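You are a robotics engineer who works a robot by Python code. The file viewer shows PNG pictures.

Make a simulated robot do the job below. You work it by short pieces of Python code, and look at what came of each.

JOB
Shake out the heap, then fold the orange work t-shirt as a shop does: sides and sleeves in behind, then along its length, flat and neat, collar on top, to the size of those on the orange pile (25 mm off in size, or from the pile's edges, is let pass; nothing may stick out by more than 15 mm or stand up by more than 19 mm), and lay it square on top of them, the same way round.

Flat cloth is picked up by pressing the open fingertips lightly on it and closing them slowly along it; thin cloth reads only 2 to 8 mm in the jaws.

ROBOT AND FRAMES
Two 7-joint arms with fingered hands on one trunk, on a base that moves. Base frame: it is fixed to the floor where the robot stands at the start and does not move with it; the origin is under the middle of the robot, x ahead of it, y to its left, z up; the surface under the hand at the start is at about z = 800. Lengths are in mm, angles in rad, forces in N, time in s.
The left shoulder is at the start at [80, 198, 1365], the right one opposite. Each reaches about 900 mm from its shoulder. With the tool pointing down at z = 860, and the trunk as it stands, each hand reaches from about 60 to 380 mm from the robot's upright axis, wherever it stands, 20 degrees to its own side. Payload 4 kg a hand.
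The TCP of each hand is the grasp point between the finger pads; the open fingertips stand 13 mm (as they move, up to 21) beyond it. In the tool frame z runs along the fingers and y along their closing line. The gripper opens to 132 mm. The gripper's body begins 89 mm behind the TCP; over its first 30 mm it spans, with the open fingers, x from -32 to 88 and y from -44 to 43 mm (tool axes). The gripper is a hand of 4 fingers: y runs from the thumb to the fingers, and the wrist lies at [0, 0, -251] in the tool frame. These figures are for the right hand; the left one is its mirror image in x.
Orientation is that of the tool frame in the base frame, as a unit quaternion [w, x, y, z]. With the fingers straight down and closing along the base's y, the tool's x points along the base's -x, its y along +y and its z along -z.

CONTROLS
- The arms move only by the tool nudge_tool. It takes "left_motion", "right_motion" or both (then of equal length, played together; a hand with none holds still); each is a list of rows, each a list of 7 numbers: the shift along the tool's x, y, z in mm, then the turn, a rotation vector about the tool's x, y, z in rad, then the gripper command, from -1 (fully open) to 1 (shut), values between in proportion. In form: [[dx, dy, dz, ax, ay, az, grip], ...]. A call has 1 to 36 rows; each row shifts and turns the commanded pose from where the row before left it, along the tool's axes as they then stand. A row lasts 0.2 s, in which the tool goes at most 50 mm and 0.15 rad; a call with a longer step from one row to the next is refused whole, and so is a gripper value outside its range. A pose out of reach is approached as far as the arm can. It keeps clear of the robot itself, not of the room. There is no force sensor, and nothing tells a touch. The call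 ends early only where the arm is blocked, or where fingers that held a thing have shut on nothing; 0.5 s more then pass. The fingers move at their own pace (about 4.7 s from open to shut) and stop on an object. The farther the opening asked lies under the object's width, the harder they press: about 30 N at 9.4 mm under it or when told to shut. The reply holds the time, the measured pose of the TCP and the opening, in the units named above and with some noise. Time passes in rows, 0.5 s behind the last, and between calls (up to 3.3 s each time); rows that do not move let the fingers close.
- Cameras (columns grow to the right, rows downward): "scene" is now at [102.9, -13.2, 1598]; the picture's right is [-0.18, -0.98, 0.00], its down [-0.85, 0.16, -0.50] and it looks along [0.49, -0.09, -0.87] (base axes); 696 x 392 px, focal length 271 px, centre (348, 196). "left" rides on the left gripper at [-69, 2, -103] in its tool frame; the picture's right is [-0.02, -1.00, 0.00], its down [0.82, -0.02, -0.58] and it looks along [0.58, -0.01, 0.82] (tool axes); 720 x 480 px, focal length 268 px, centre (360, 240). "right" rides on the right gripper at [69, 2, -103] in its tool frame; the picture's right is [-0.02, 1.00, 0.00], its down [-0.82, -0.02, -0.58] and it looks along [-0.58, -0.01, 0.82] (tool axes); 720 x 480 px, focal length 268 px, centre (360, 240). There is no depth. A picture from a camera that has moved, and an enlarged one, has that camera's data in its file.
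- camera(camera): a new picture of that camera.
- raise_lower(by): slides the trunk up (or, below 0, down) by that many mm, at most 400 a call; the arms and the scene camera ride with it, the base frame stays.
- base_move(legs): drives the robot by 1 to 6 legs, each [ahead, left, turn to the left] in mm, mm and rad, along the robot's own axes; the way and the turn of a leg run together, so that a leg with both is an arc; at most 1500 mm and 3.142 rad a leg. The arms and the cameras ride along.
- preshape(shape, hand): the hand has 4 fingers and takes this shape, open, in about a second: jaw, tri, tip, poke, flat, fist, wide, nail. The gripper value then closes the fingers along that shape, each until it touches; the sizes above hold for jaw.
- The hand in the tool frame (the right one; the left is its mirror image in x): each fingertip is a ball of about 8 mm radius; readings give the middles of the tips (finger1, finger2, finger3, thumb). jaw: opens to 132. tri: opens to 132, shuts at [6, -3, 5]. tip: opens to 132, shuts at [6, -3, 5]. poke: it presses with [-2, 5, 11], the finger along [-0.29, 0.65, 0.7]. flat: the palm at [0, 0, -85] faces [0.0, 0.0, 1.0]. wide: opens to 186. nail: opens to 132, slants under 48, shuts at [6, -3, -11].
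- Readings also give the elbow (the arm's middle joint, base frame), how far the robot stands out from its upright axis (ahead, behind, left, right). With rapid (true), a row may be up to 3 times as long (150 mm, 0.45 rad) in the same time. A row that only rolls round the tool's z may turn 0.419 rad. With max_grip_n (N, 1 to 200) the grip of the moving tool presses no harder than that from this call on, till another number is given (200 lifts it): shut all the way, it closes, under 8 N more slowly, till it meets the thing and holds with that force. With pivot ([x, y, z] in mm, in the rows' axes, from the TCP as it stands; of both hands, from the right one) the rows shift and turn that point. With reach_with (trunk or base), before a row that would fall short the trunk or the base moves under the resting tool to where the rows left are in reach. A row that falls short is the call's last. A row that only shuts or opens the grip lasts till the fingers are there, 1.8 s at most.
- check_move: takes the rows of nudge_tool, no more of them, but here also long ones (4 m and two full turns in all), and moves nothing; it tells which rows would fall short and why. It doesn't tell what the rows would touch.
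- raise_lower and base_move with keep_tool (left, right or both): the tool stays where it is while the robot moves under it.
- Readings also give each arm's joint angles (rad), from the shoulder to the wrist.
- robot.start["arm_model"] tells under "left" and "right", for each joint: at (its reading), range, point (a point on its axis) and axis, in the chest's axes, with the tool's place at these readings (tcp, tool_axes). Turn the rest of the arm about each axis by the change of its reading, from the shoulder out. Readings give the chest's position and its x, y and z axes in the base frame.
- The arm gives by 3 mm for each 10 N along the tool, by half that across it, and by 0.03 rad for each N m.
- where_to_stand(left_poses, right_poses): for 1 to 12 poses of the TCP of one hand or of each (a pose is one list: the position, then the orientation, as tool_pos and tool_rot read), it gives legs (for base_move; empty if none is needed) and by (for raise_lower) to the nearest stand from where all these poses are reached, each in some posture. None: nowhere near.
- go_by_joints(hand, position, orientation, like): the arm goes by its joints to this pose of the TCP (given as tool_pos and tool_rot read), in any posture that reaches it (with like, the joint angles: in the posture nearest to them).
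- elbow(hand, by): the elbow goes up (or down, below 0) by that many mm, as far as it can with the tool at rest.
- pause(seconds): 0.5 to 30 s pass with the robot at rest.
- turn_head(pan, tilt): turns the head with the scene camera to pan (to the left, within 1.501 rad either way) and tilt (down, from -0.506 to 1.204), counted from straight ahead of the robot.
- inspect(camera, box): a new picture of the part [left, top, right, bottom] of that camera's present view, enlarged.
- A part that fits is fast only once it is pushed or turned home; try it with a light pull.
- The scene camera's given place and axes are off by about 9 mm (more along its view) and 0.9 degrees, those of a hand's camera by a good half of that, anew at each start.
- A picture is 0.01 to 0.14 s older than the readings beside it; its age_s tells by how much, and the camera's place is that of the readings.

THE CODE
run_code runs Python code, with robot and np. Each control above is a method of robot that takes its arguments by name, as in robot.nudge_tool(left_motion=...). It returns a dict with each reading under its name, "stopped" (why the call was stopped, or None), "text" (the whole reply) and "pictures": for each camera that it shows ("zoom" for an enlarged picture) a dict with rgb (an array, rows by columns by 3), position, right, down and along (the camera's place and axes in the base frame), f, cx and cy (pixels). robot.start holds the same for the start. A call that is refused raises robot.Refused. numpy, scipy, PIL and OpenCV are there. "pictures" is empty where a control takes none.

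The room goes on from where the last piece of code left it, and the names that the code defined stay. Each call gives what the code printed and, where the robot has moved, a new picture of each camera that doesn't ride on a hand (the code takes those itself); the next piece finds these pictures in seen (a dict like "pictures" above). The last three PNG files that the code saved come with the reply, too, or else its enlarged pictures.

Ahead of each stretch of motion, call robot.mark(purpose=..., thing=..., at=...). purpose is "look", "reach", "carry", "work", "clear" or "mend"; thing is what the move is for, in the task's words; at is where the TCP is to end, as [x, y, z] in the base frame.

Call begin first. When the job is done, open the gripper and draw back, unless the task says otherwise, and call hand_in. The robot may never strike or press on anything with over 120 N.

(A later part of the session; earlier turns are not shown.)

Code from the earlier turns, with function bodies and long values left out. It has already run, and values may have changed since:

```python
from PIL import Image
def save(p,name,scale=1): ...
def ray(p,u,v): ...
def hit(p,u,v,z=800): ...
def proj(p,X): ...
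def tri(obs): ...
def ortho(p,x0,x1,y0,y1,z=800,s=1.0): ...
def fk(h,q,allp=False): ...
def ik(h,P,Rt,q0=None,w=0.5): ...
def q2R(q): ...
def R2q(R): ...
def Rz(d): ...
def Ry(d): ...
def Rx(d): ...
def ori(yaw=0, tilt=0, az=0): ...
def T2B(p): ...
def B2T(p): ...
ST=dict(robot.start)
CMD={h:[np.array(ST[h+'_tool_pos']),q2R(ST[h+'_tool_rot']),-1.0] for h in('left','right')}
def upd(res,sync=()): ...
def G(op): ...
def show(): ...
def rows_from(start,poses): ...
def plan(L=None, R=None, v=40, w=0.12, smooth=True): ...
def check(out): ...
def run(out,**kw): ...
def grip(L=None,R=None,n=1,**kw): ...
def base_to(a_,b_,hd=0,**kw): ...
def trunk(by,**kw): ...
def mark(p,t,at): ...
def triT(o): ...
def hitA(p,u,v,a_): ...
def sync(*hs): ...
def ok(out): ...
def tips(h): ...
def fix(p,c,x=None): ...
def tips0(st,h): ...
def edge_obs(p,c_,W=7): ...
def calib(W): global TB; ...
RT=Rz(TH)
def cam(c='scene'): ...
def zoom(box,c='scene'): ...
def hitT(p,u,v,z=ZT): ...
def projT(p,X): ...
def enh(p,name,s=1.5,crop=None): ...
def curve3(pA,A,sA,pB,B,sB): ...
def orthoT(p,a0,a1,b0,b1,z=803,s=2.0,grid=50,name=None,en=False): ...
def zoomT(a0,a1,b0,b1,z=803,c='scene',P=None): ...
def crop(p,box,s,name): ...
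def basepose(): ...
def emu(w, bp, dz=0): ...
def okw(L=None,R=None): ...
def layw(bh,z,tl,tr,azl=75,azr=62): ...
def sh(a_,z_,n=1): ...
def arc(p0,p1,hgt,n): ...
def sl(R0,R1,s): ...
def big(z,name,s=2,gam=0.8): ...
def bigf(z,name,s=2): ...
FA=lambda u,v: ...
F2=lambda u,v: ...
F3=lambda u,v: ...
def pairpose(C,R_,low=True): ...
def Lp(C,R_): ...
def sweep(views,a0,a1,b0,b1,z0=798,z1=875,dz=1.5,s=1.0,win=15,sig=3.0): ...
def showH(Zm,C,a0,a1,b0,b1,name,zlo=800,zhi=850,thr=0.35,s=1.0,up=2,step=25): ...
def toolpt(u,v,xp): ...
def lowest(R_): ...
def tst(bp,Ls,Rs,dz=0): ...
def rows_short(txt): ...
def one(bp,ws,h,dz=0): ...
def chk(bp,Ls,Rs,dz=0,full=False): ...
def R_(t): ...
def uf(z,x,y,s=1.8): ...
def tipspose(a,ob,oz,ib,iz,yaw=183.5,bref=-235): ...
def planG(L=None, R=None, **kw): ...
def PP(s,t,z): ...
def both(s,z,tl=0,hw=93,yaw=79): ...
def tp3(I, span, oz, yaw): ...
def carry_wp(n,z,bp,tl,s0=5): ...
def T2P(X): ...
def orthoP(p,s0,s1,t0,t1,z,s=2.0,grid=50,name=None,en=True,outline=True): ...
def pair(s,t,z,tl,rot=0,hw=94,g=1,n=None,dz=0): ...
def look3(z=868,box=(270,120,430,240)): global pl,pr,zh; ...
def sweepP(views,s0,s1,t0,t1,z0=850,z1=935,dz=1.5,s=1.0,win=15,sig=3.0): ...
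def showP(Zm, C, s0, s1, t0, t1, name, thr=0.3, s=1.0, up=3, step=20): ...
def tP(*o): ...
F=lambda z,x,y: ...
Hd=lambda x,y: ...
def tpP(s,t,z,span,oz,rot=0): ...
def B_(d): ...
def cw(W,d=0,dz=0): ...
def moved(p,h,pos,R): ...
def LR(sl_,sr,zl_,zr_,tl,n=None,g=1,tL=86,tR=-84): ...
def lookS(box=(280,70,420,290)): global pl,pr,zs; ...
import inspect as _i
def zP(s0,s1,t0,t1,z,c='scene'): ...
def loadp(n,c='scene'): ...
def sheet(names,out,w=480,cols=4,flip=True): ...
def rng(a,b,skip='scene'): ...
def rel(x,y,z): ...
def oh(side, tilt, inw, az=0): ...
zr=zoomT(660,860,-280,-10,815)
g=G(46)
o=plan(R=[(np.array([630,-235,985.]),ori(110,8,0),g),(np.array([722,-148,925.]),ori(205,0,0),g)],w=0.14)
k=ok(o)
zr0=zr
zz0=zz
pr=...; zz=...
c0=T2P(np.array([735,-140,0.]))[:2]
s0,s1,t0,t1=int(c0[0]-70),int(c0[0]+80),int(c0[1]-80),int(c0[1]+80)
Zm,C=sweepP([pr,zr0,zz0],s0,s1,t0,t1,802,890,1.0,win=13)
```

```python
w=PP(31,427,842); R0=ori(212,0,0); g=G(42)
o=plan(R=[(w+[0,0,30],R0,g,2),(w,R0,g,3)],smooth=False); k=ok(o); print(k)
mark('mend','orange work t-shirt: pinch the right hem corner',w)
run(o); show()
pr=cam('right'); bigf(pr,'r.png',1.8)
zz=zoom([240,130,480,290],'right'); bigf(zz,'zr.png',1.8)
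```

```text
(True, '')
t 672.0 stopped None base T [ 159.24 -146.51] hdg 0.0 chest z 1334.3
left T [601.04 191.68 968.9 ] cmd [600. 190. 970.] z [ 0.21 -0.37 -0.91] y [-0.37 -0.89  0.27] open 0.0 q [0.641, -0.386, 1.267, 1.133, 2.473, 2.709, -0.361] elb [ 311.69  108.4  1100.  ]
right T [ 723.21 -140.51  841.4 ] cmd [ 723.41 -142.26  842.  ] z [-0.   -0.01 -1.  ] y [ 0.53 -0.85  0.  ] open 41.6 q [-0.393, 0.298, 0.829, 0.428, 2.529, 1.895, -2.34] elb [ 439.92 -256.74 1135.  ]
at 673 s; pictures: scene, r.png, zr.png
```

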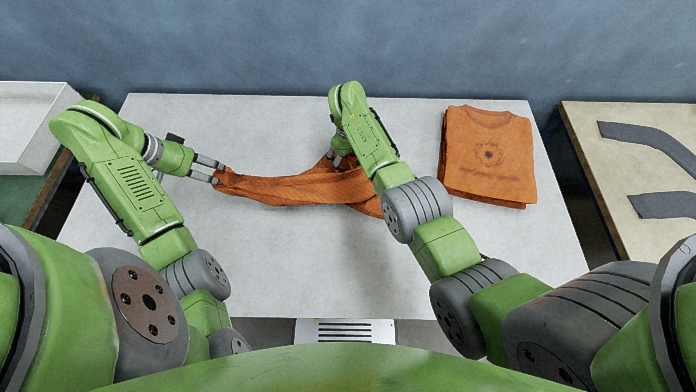

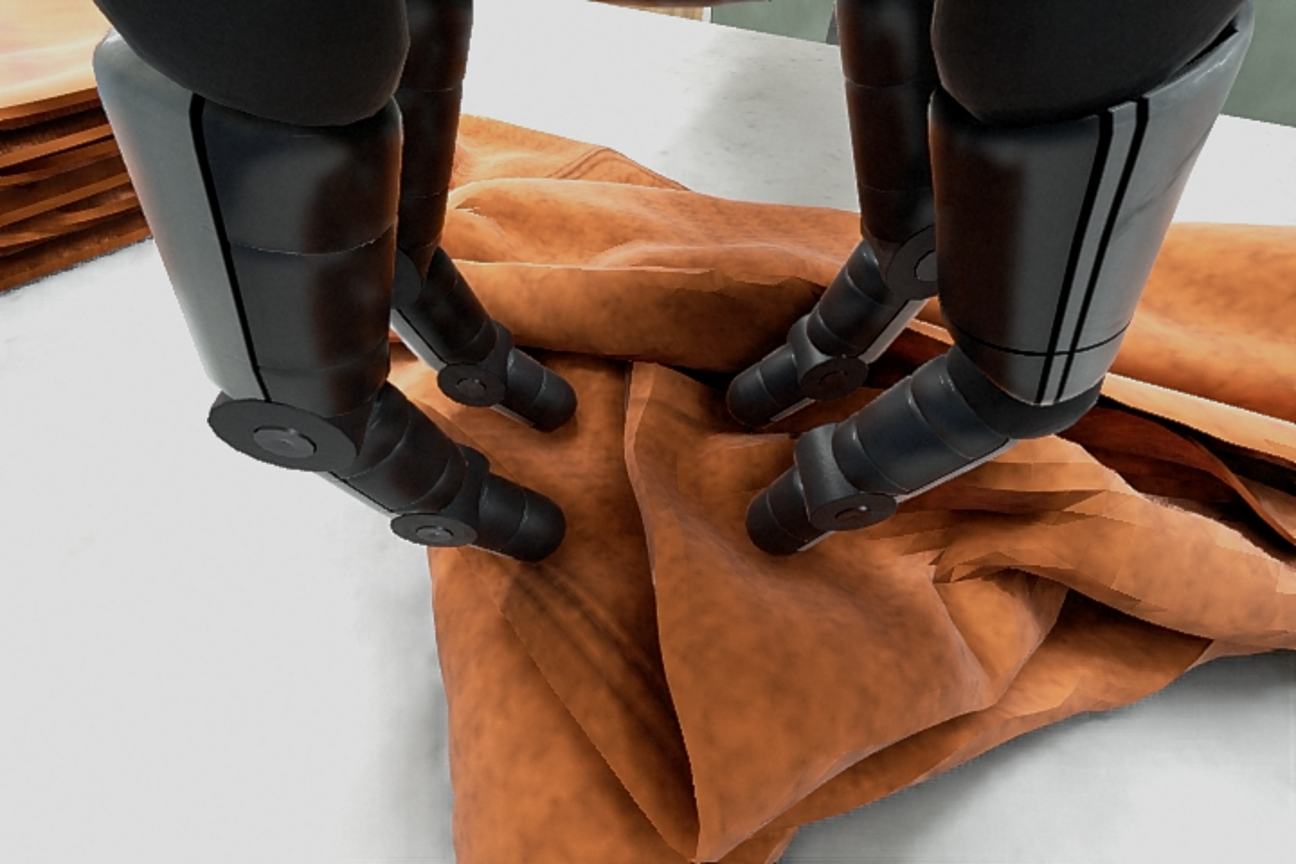

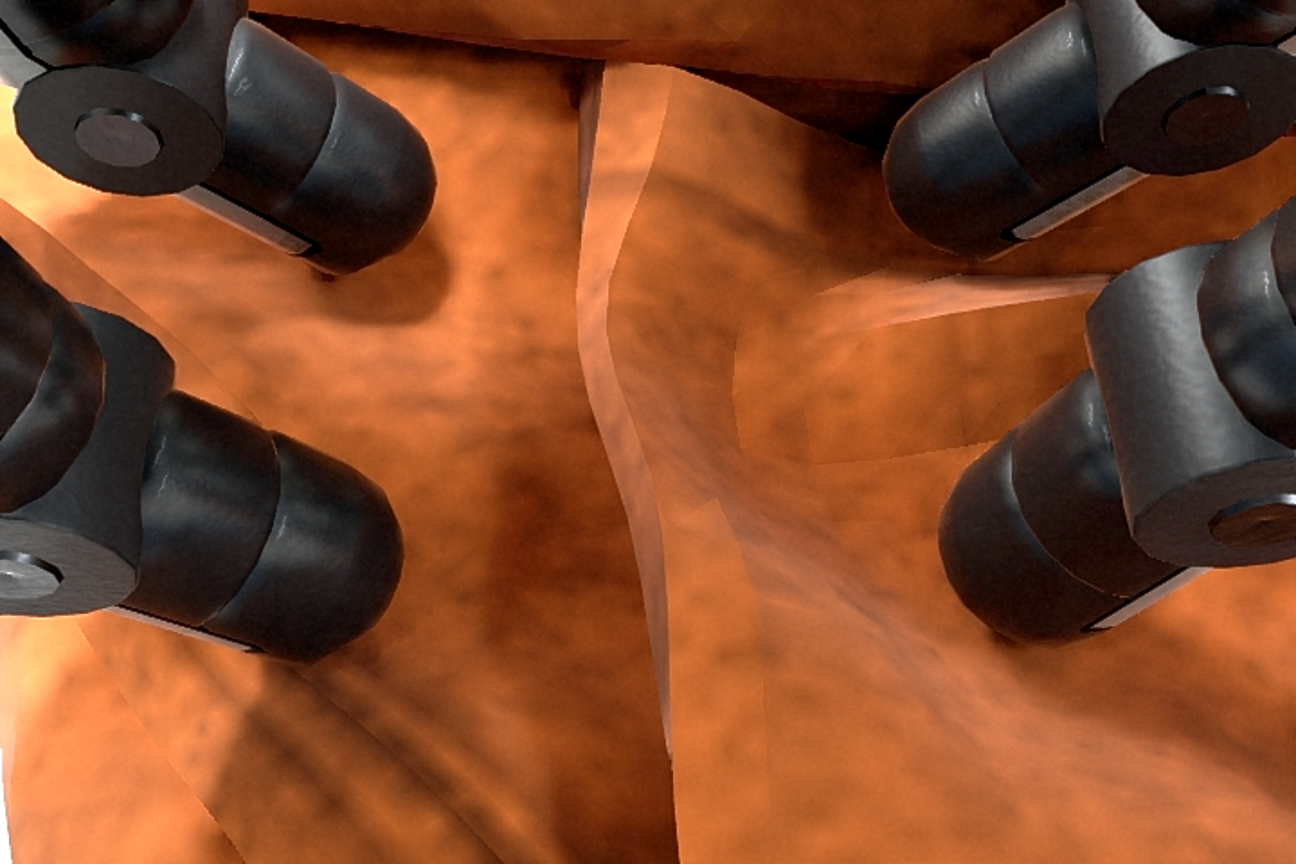

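```python
y=R0[:,1]
o=plan(R=[(w-11*y+[0,0,-1],None,1,7),(None,None,1,3),(w-11*y-8*R0[:,0]*-1+[0,0,55],None,1,3)],smooth=False); print(ok(o))
run(o); show()
pr=cam('right'); bigf(pr,'r.png',1.8)
zz=zoom([240,130,480,290],'right'); bigf(zz,'zr.png',1.8)
```

```text
(True, '')
t 677.1 stopped None base T [ 159.15 -146.55] hdg 0.0 chest z 1335.9
left T [601.17 191.61 969.6 ] cmd [600. 190. 970.] z [ 0.21 -0.37 -0.91] y [-0.37 -0.89  0.27] open 0.0 q [0.641, -0.377, 1.246, 1.148, 2.466, 2.717, -0.367] elb [ 311.36  109.34 1099.  ]
right T [ 724.35 -126.86  897.  ] cmd [ 724.36 -128.69  897.  ] z [-0.   -0.01 -1.  ] y [ 0.53 -0.85  0.  ] open 0.0 q [-0.415, 0.295, 0.977, 0.38, 2.457, 2.032, -2.389] elb [ 441.09 -251.03 1160.9 ]
at 678 s; pictures: scene, r.png, zr.png
```

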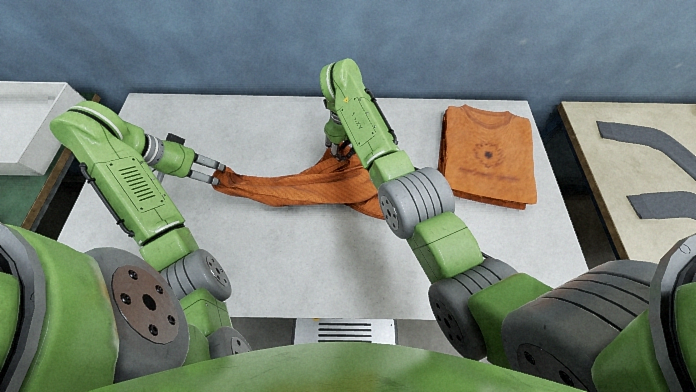

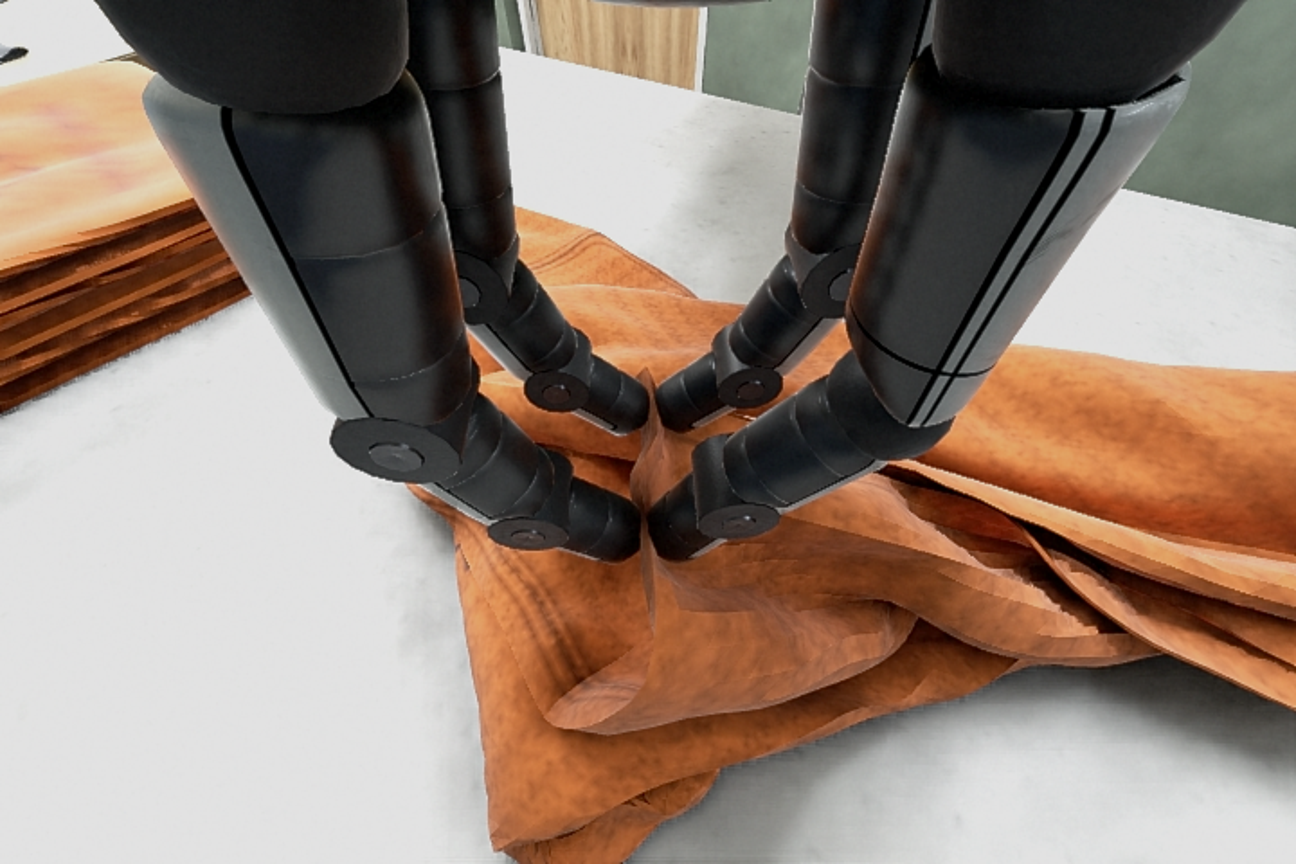

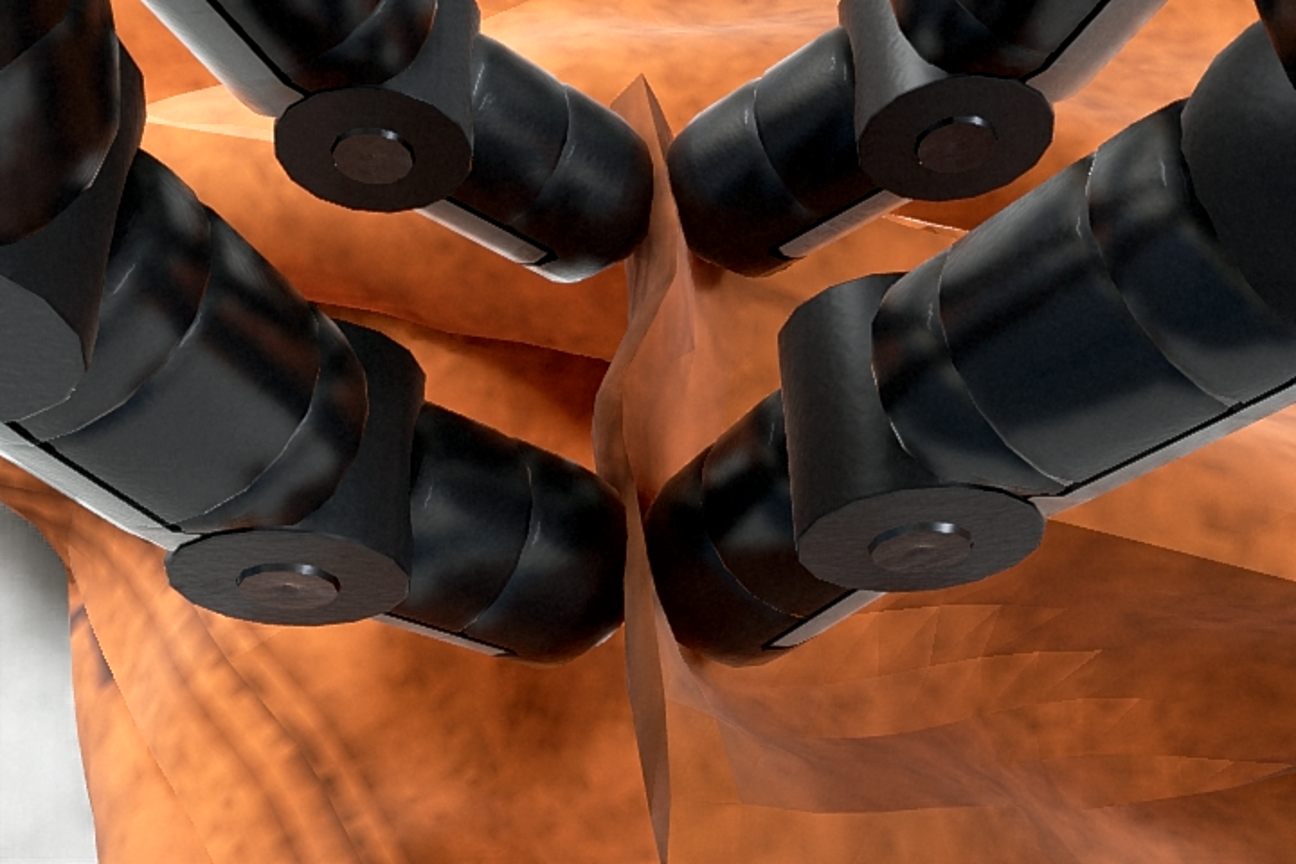

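```python
o=plan(L=[(np.array([620,170,1010.]),ori(160,28,-50),1,8),(np.array([650,130,1100.]),ori(158,35,-40),1,9),(np.array([670,100,1230.]),oh('L',48,28),1,9)],
       R=[(np.array([715,-160,1000.]),ori(150,8,0),1,8),(np.array([690,-230,1100.]),ori(82,25,20),1,9),(np.array([670,-330,1230.]),oh('R',48,28),1,9)])
k=ok(o); print(k)
for h in o: print(h,max(np.linalg.norm(r[3:6]) for r in rows_from(CMD[h],o[h])))
```

```text
(True, '')
left 0.03415717742129827
right 0.13685319718356956
at 678 s; pictures: scene
```

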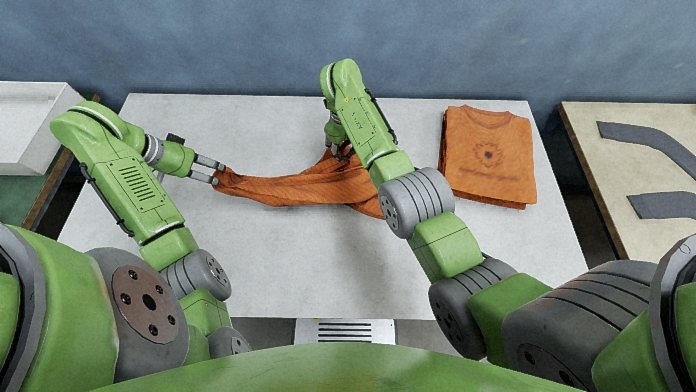

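```python
mark('mend','orange work t-shirt: lift it by both hem corners',[670,-115,1230])
run(o); show()
pl=cam('left'); pr=cam('right'); Image.fromarray(np.hstack([pl['rgb'][::-1,::-1],pr['rgb'][::-1,::-1]]).astype('uint8')).save('h.png')
zr=zoom([160,0,540,260]); big(zr,'z.png',2)
```

```text
t 684.4 stopped None base T [ 159.15 -146.55] hdg 0.0 chest z 1335.9
left T [ 670.24  102.68 1228.9 ] cmd [ 670.  100. 1230.] z [ 0.66 -0.35 -0.67] y [-0.47 -0.88  0.  ] open 0.0 q [0.476, -0.152, 1.286, 1.6, 2.698, 2.756, 0.0] elb [ 365.9   120.02 1132.  ]
right T [ 669.91 -327.96 1231.2 ] cmd [ 670. -330. 1230.] z [ 0.65  0.35 -0.67] y [-0.47  0.88 -0.  ] open 0.0 q [0.279, -0.131, 1.213, 1.738, 2.47, 2.857, 0.023] elb [ 377.99 -379.18 1123.  ]
at 685 s; pictures: scene, h.png, z.png
```

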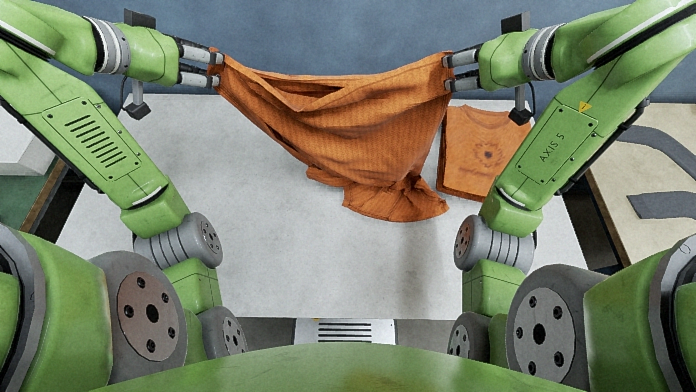

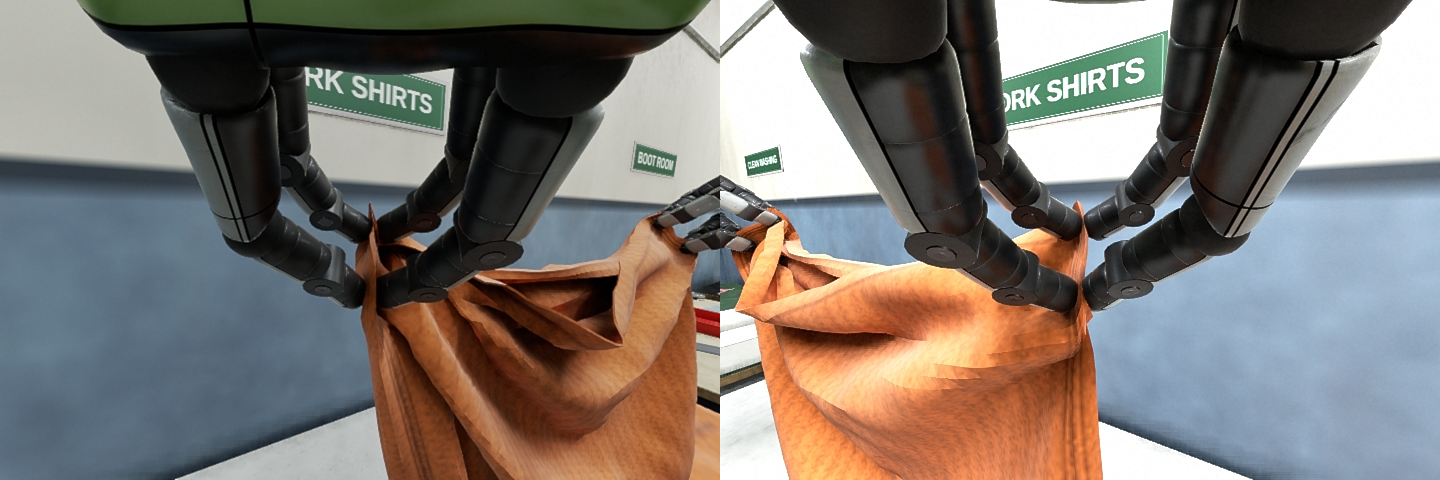

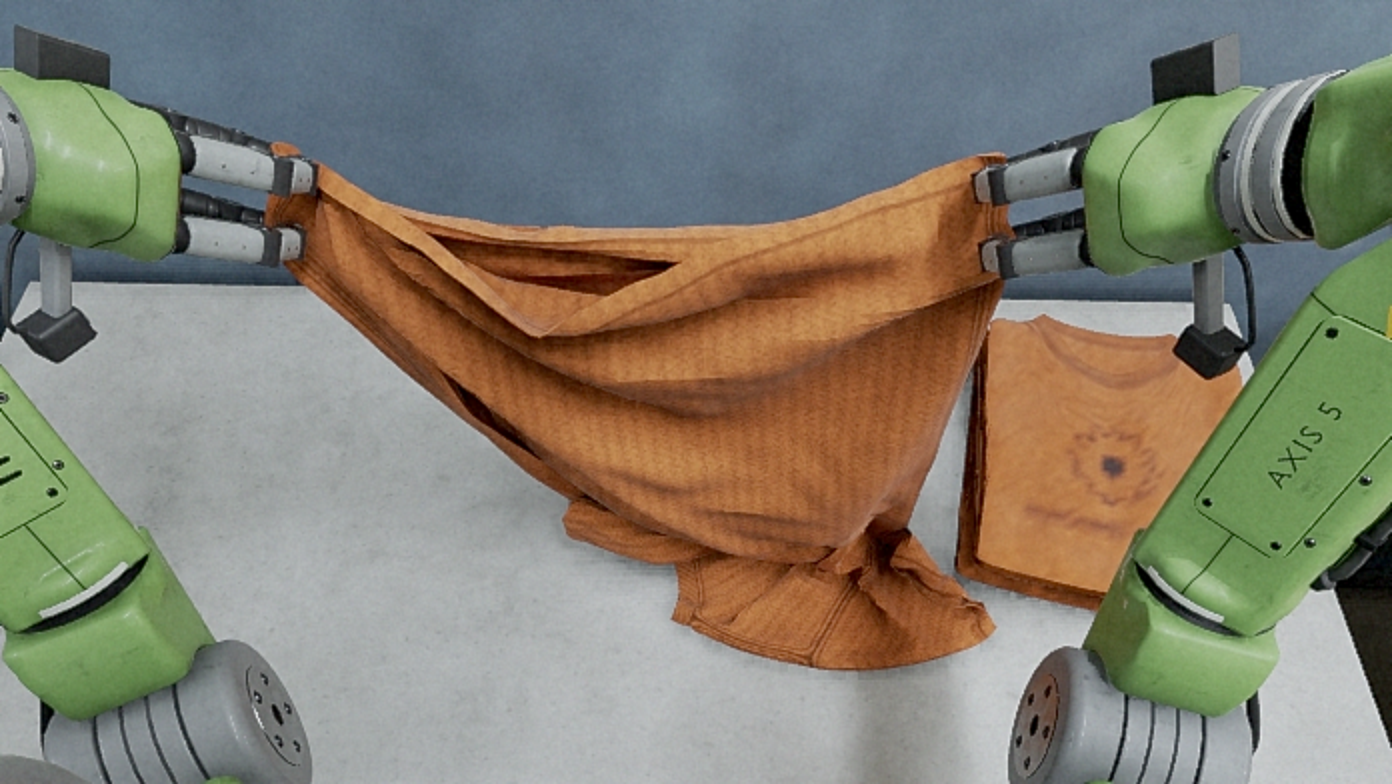

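```python
mark('mend','orange work t-shirt: hang it free before the table',[150,0,1230])
r=base_to(-350,-30,0); print(r['stopped']); show()
pl=cam('left'); pr=cam('right'); Image.fromarray(np.hstack([pl['rgb'][::-1,::-1],pr['rgb'][::-1,::-1]]).astype('uint8')).save('h.png')
zr=zoom([160,20,540,320]); big(zr,'z.png',2)
```

```text
None
t 688.6 stopped None base T [-358.68  -17.75] hdg -1.0 chest z 1336.0
left T [ 156.37  217.5  1229.5 ] cmd [ 156.37  217.5  1229.5 ] z [ 0.65 -0.36 -0.67] y [-0.48 -0.88  0.  ] open 0.0 q [0.476, -0.154, 1.288, 1.6, 2.698, 2.756, 0.0] elb [-146.45  238.97 1132.  ]
right T [ 149.96 -213.05 1232.2 ] cmd [ 149.96 -213.05 1232.2 ] z [ 0.66  0.34 -0.67] y [-0.46  0.89 -0.  ] open 0.0 q [0.279, -0.131, 1.215, 1.738, 2.468, 2.857, 0.024] elb [-141.64 -260.65 1123.  ]
at 689 s; pictures: scene, h.png, z.png
```

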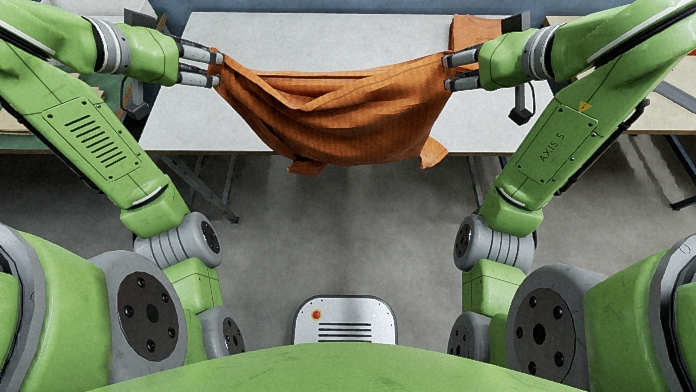

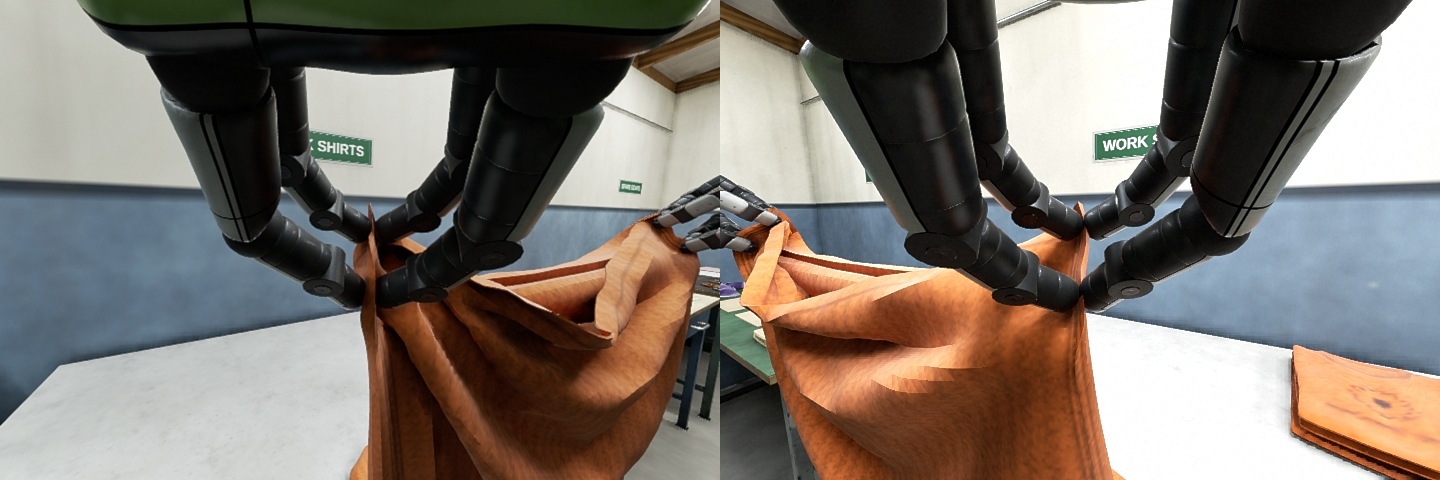

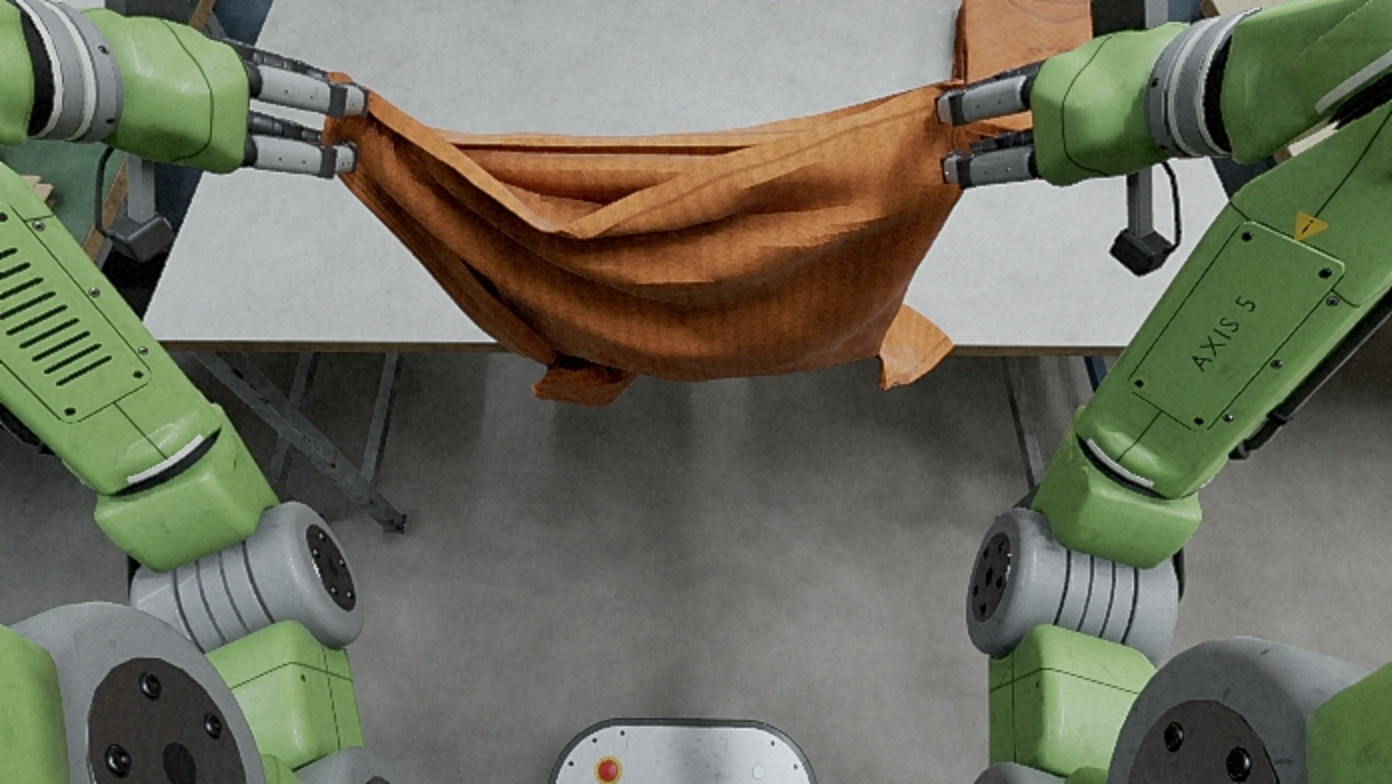

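```python
K,e=triT([(zr,578/2,237/2),uf(pl,610,347,1),uf(pr,20,306,1)]); print(K,e)
A=B2T(ST['left_tool_pos'])+RT.T@q2R(ST['left_tool_rot'])@np.array([24,0,8.]); Bq=B2T(ST['right_tool_pos'])+RT.T@q2R(ST['right_tool_rot'])@np.array([-24,0,8.])
print(A,Bq,np.linalg.norm(A-Bq),np.linalg.norm(A-K)+np.linalg.norm(Bq-K))
for z in (1140,1160,1180,1200): print(z,hitT(zr,700/2,133/2,z), hitT(pl,719-560,479-266,z))
zl=zoom([0,110,400,310],'left'); bigf(zl,'l.png',1.8)
zz=zoom([270,60,450,300],'right'); bigf(zz,'r.png',1.6)
```

```text
[ 110.33   63.06 1170.17] [4.9 6.5 7.4]
[ 175.61  206.88 1242.04] [ 169.54 -202.89 1244.59] 409.82894056724314 455.9691782603646
1140 [ 252.33  -31.33 1140.  ] [ 320.02 -314.02 1140.  ]
1160 [ 228.16  -30.67 1160.  ] [ 270.47 -206.09 1160.  ]
1180 [ 203.99  -30.02 1180.  ] [ 220.93  -98.16 1180.  ]
1200 [ 179.82  -29.36 1200.  ] [ 171.38    9.77 1200.  ]
at 690 s; pictures: l.png, r.png
```

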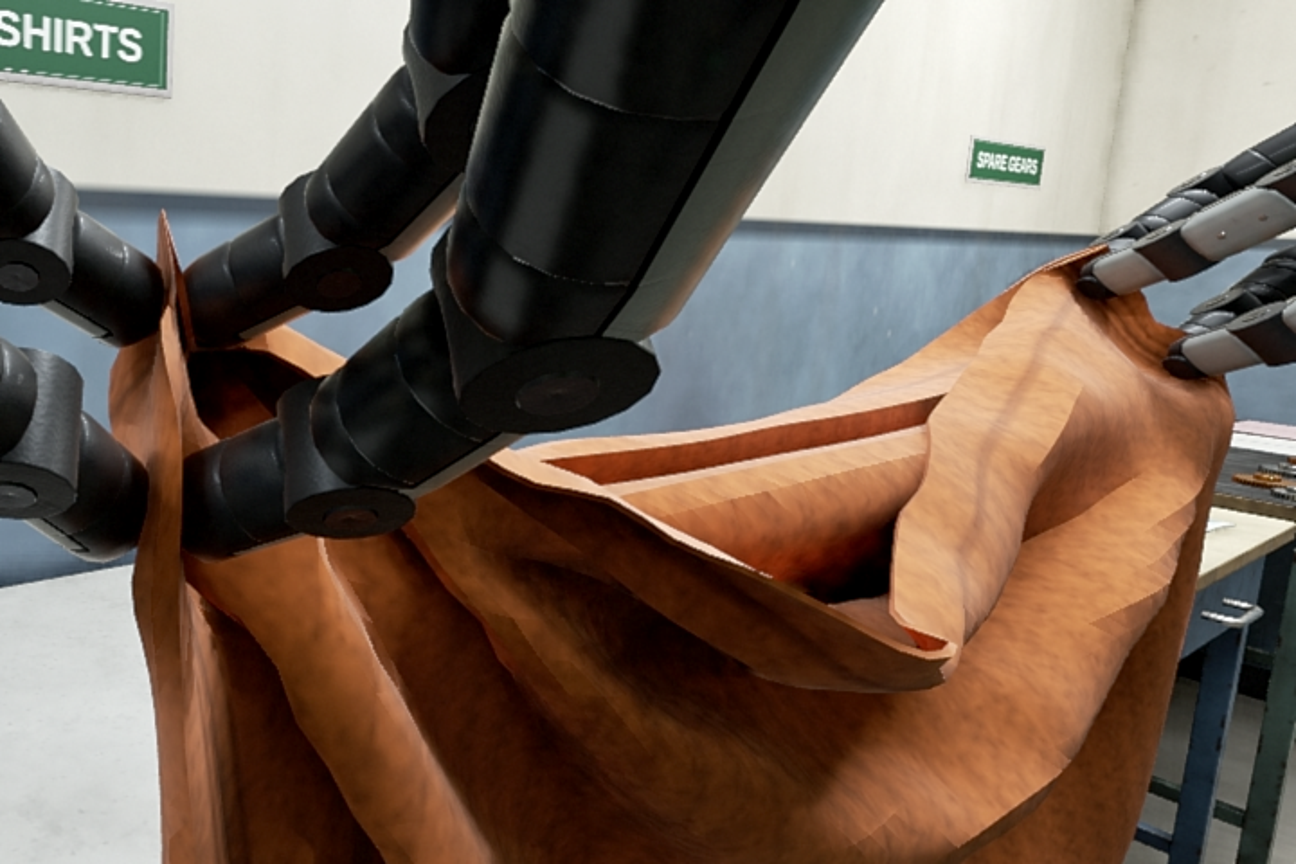

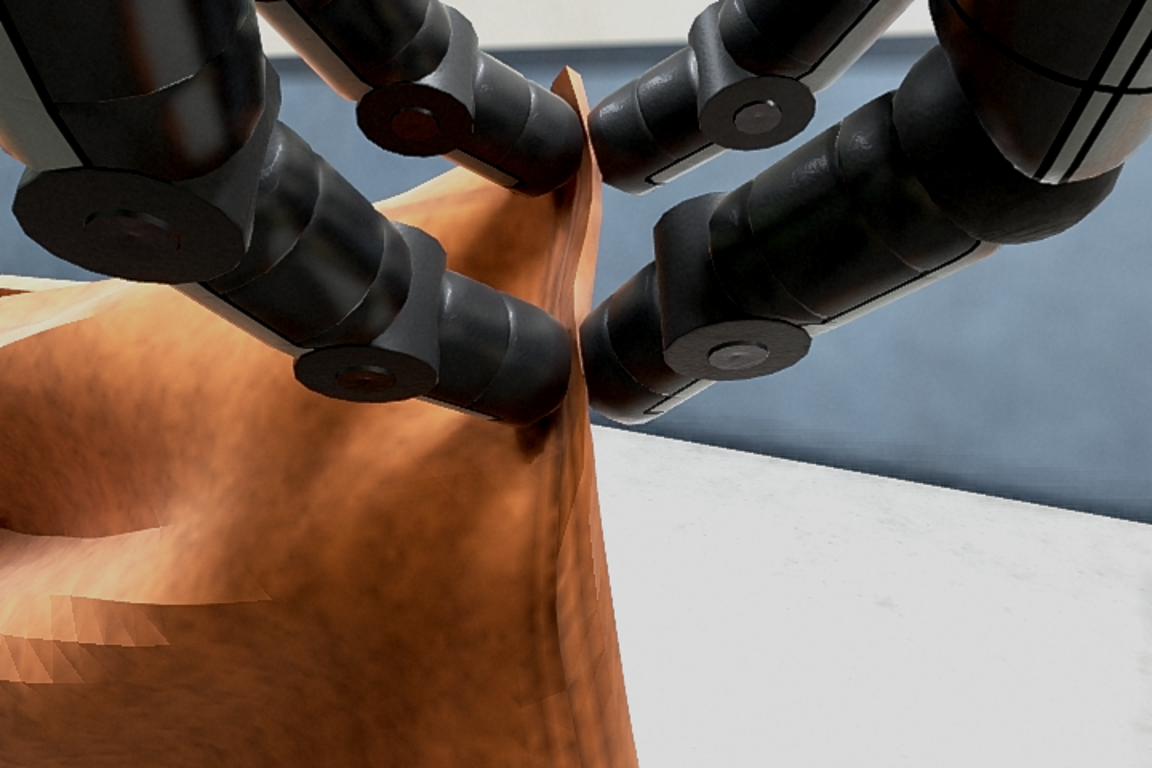

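```python
def hem(a,z,hw,tilt,inw,n,bc=0,g=1):
    return (np.array([a,bc+hw,z],float),oh('L',tilt,inw),g,n),(np.array([a,bc-hw,z],float),oh('R',tilt,inw),g,n)
def both(W,**kw): return plan(L=[w[0] for w in W],R=[w[1] for w in W],**kw)
BC=-10
W=[hem(190,1290,232,58,34,4,BC)]
for i in range(2): W+=[hem(190,1290,232,58,34,1,BC),hem(175,1195,230,56,34,1,BC),hem(175,1195,230,56,34,1,BC),hem(190,1290,232,58,34,1,BC)]
W+=[hem(190,1290,232,58,34,3,BC)]
o=both(W,smooth=False); k=ok(o); print(k)
if k[0]:
    mark('work','orange work t-shirt: shake it out',[190,BC,1290])
    run(o,rapid=True); show()
    zr=zoom([160,0,540,300]); big(zr,'z.png',2)
```

```text
(False, 'left hand would fall short: row 6, 7, 8, 9, 10, 11, 12, 13, 14, 15 (row 6: joint 5, 6 at its end (1 is at the shoulder); short by 73.0 mm and 0.017 ra | right hand would fall short: row 6, 7, 10, 11 (row 6: joint 5 at its end (1 is at the shoulder); short by 32.0 mm and 0.0 rad; another posture of the ')
at 690 s; pictures: scene
```

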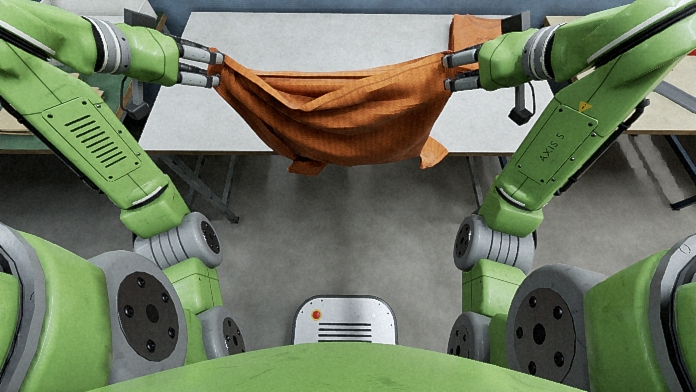

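```python
c=basepose(); print(c)
for a,z in ((190,1290),(175,1195),(175,1100),(175,1000),(250,900)):
    s=''
    for tl in (20,30,40,50,60):
        s+=' |%d:'%tl
        for inw in (0,15,30,45):
            W=[hem(a,z,232,tl,inw,4,BC)]; k=ok(both(W,smooth=False)); s+=(' %d'%inw if k[0] else ' .')
    print(a,z,s)
```

```text
[-358.68  -17.75   -1.05]
190 1290  |20: . . . . |30: . . . . |40: 0 15 . . |50: 0 15 30 45 |60: 0 15 30 .
175 1195  |20: . . . . |30: 0 15 30 . |40: 0 15 30 45 |50: 0 15 30 45 |60: 0 15 . .
175 1100  |20: 0 15 30 45 |30: 0 15 30 45 |40: 0 15 30 45 |50: 0 15 . . |60: 0 . . .
175 1000  |20: 0 15 30 45 |30: 0 15 30 45 |40: 0 15 30 . |50: 0 . . . |60: . . . .
250 900  |20: 0 15 30 45 |30: 0 15 30 . |40: 0 . . . |50: . . . . |60: . . . .
at 690 s; pictures: scene
```

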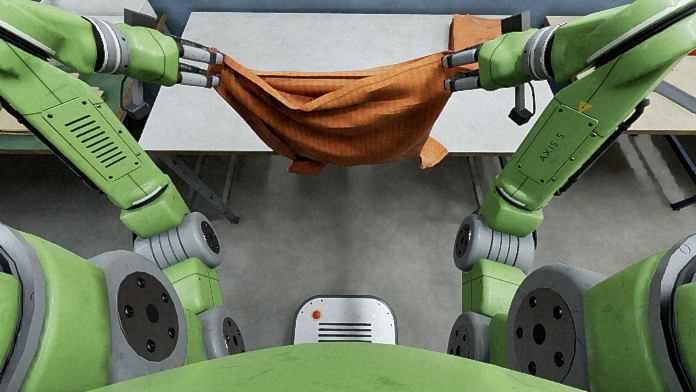

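```python
W=[hem(195,1290,232,52,28,4,BC)]
for i in range(2): W+=[hem(195,1290,232,52,28,1,BC),hem(180,1195,230,46,28,1,BC),hem(180,1195,230,46,28,1,BC),hem(195,1290,232,52,28,1,BC)]
W+=[hem(195,1290,232,52,28,3,BC)]
o=both(W,smooth=False); k=ok(o); print(k)
if k[0]:
    mark('work','orange work t-shirt: shake it out',[195,BC,1290])
    run(o,rapid=True); show()
    zr=zoom([160,0,540,300]); big(zr,'z.png',2)
```

```text
(True, '')
t 693.5 stopped None base T [-358.68  -17.75] hdg -1.0 chest z 1337.5
left T [ 194.96  221.09 1289.8 ] cmd [ 195.  222. 1290.] z [ 0.7  -0.37 -0.62] y [-0.47 -0.88 -0.  ] open 0.0 q [0.456, 0.124, 1.215, 1.484, 2.742, 2.731, 0.108] elb [ -99.    257.76 1167.  ]
right T [ 194.74 -242.16 1289.7 ] cmd [ 195. -242. 1290.] z [ 0.69  0.37 -0.62] y [-0.47  0.88  0.  ] open 0.0 q [0.36, 0.175, 1.126, 1.562, 2.655, 2.784, 0.112] elb [ -91.15 -292.74 1162.  ]
at 694 s; pictures: scene, z.png
```

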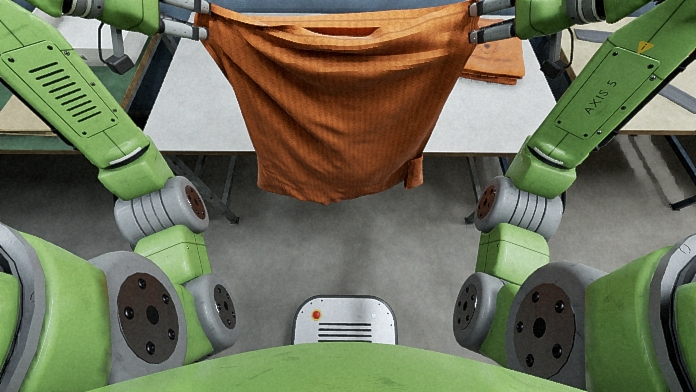

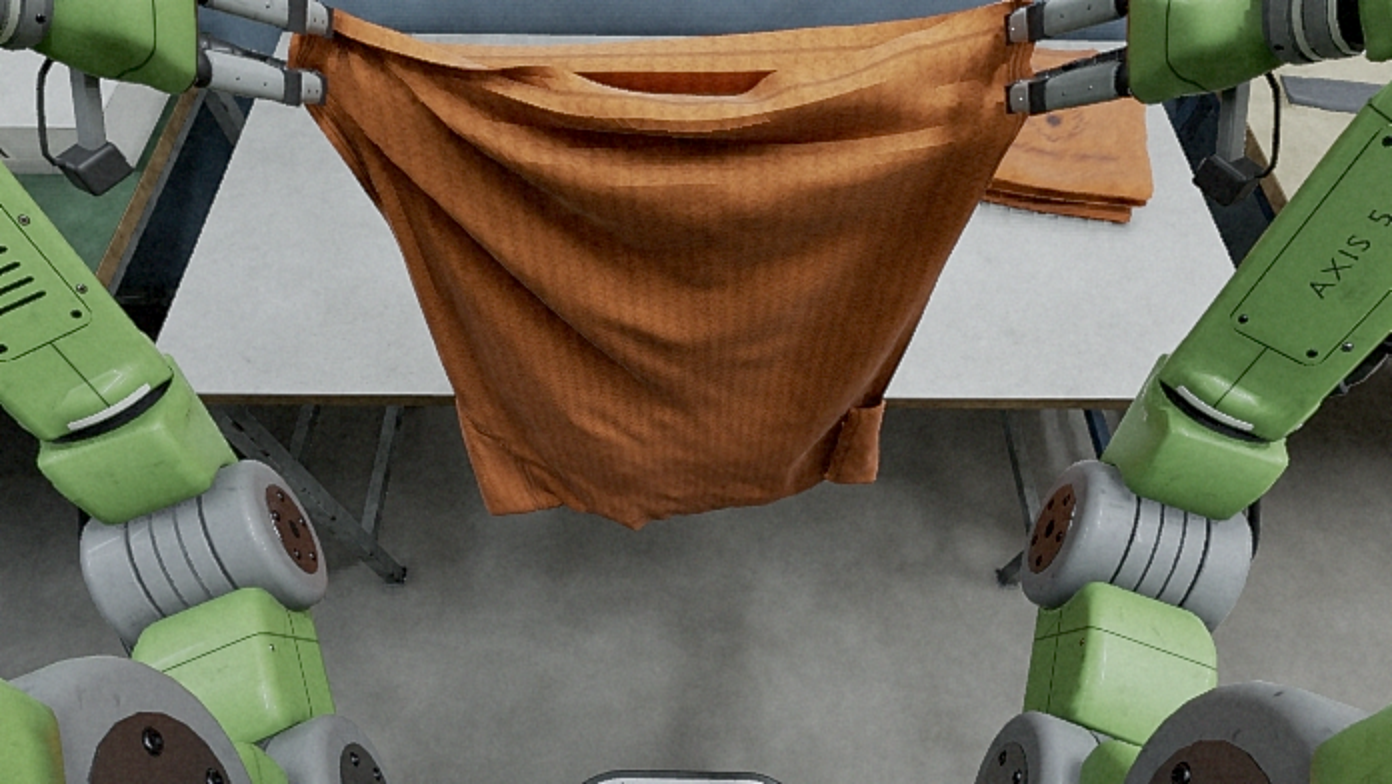

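```python
zr=zoom([230,60,450,230]); big(zr,'z.png',2)
pl=cam('left'); pr=cam('right'); Image.fromarray(np.hstack([pl['rgb'][::-1,::-1],pr['rgb'][::-1,::-1]]).astype('uint8')).save('h.png')
```

```text
at 697 s; pictures: z.png, h.png
```

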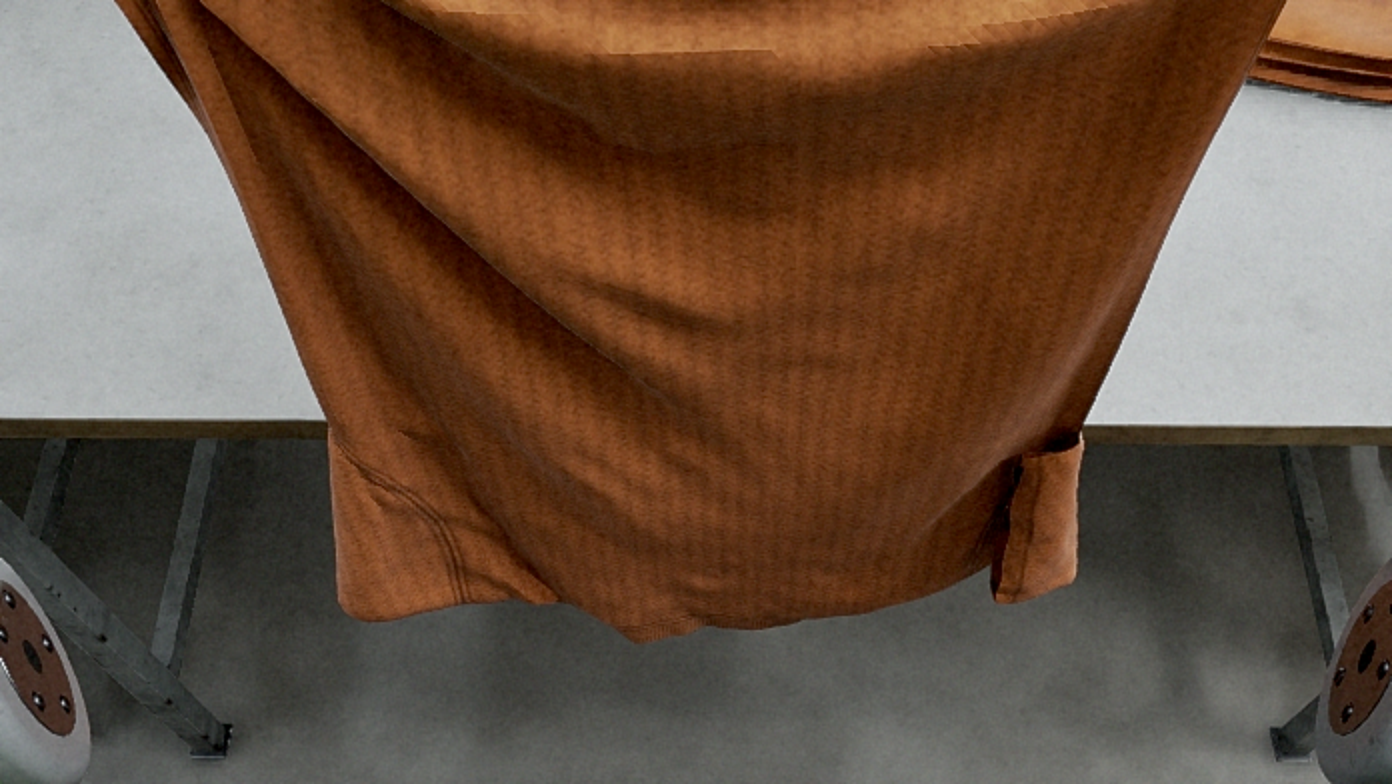

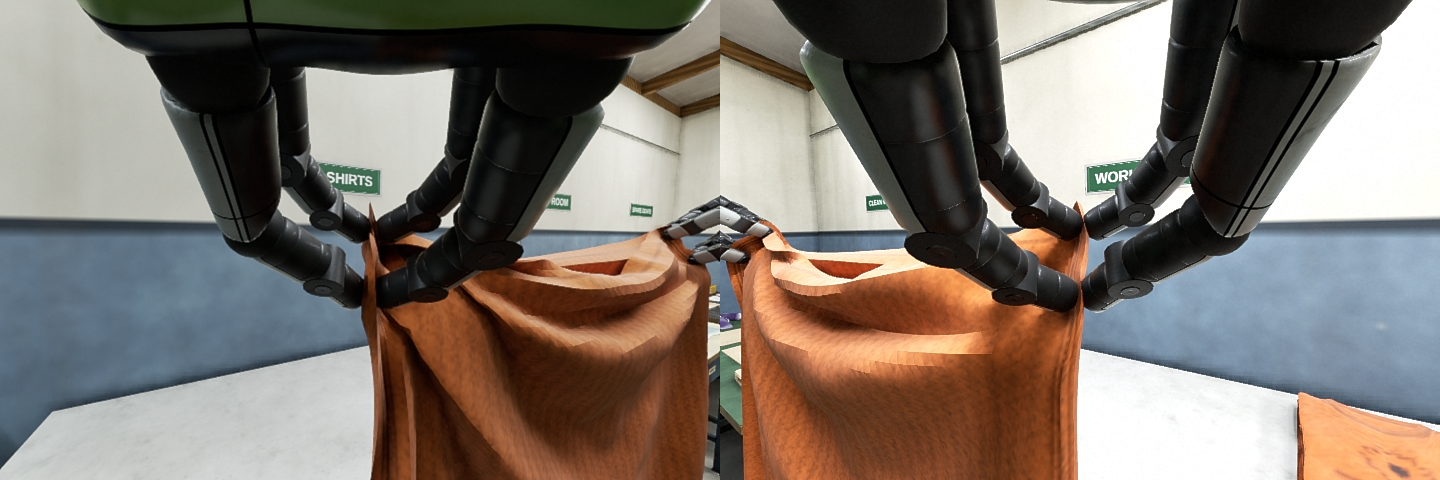

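```python
def hem2(a,z,hw,tilt,az,yaw,n,bc=0,g=1,rot=0):
    d=Rz(rot)@np.array([0,hw,0.]); m=np.array([a,bc,z],float)
    return (m+d,ori(180-yaw+rot,tilt,-az+rot),g,n),(m-d,ori(yaw+rot,tilt,az+rot),g,n)
W=[hem2(215,1130,236,40,30,22,5,-20,rot=-1),hem2(250,980,237,30,32,15,5,-25,rot=-1),hem2(330,890,237,26,35,10,4,-28,rot=-1)]
o=both(W); k=ok(o); print(k)
for ba in (120,150,180):
    print(ba,[ (tl,chk((ba,-25,0),[hem2(940,845,237,tl,30,8,1,-25)[0]],[hem2(940,845,237,tl,30,8,1,-25)[1]])[:30]) for tl in (20,28,36)])
```

```text
(False, 'left hand would fall short: row 14 (row 14: joint 5 at its end (1 is at the shoulder); short by 25.0 mm and 0.017 rad; another posture of the arm reac | right hand would fall short: row 14 (row 14: joint 5 at its end (1 is at the shoulder); short by 20.0 mm and 0.017 rad; another posture of the arm rea')
120 [(20, 'L[1|joint 5|147,0.17] R[1|join'), (28, 'L[1|joint 3, 5|227,0.23] R[1|j'), (36, 'L[1|joint 5|314,0.26] R[1|join')]
150 [(20, 'L[1|joint 5|113,0.14] R[1|join'), (28, 'L[1|joint 5|211,0.21] R[1|join'), (36, 'L[1|joint 5|294,0.26] R[1|join')]
180 [(20, 'L[1|joint 5|79,0.10] R[1|joint'), (28, 'L[1|joint 3, 5|174,0.17] R[1|j'), (36, 'L[1|joint 5|276,0.24] R[1|join')]
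at 697 s; pictures: scene
```

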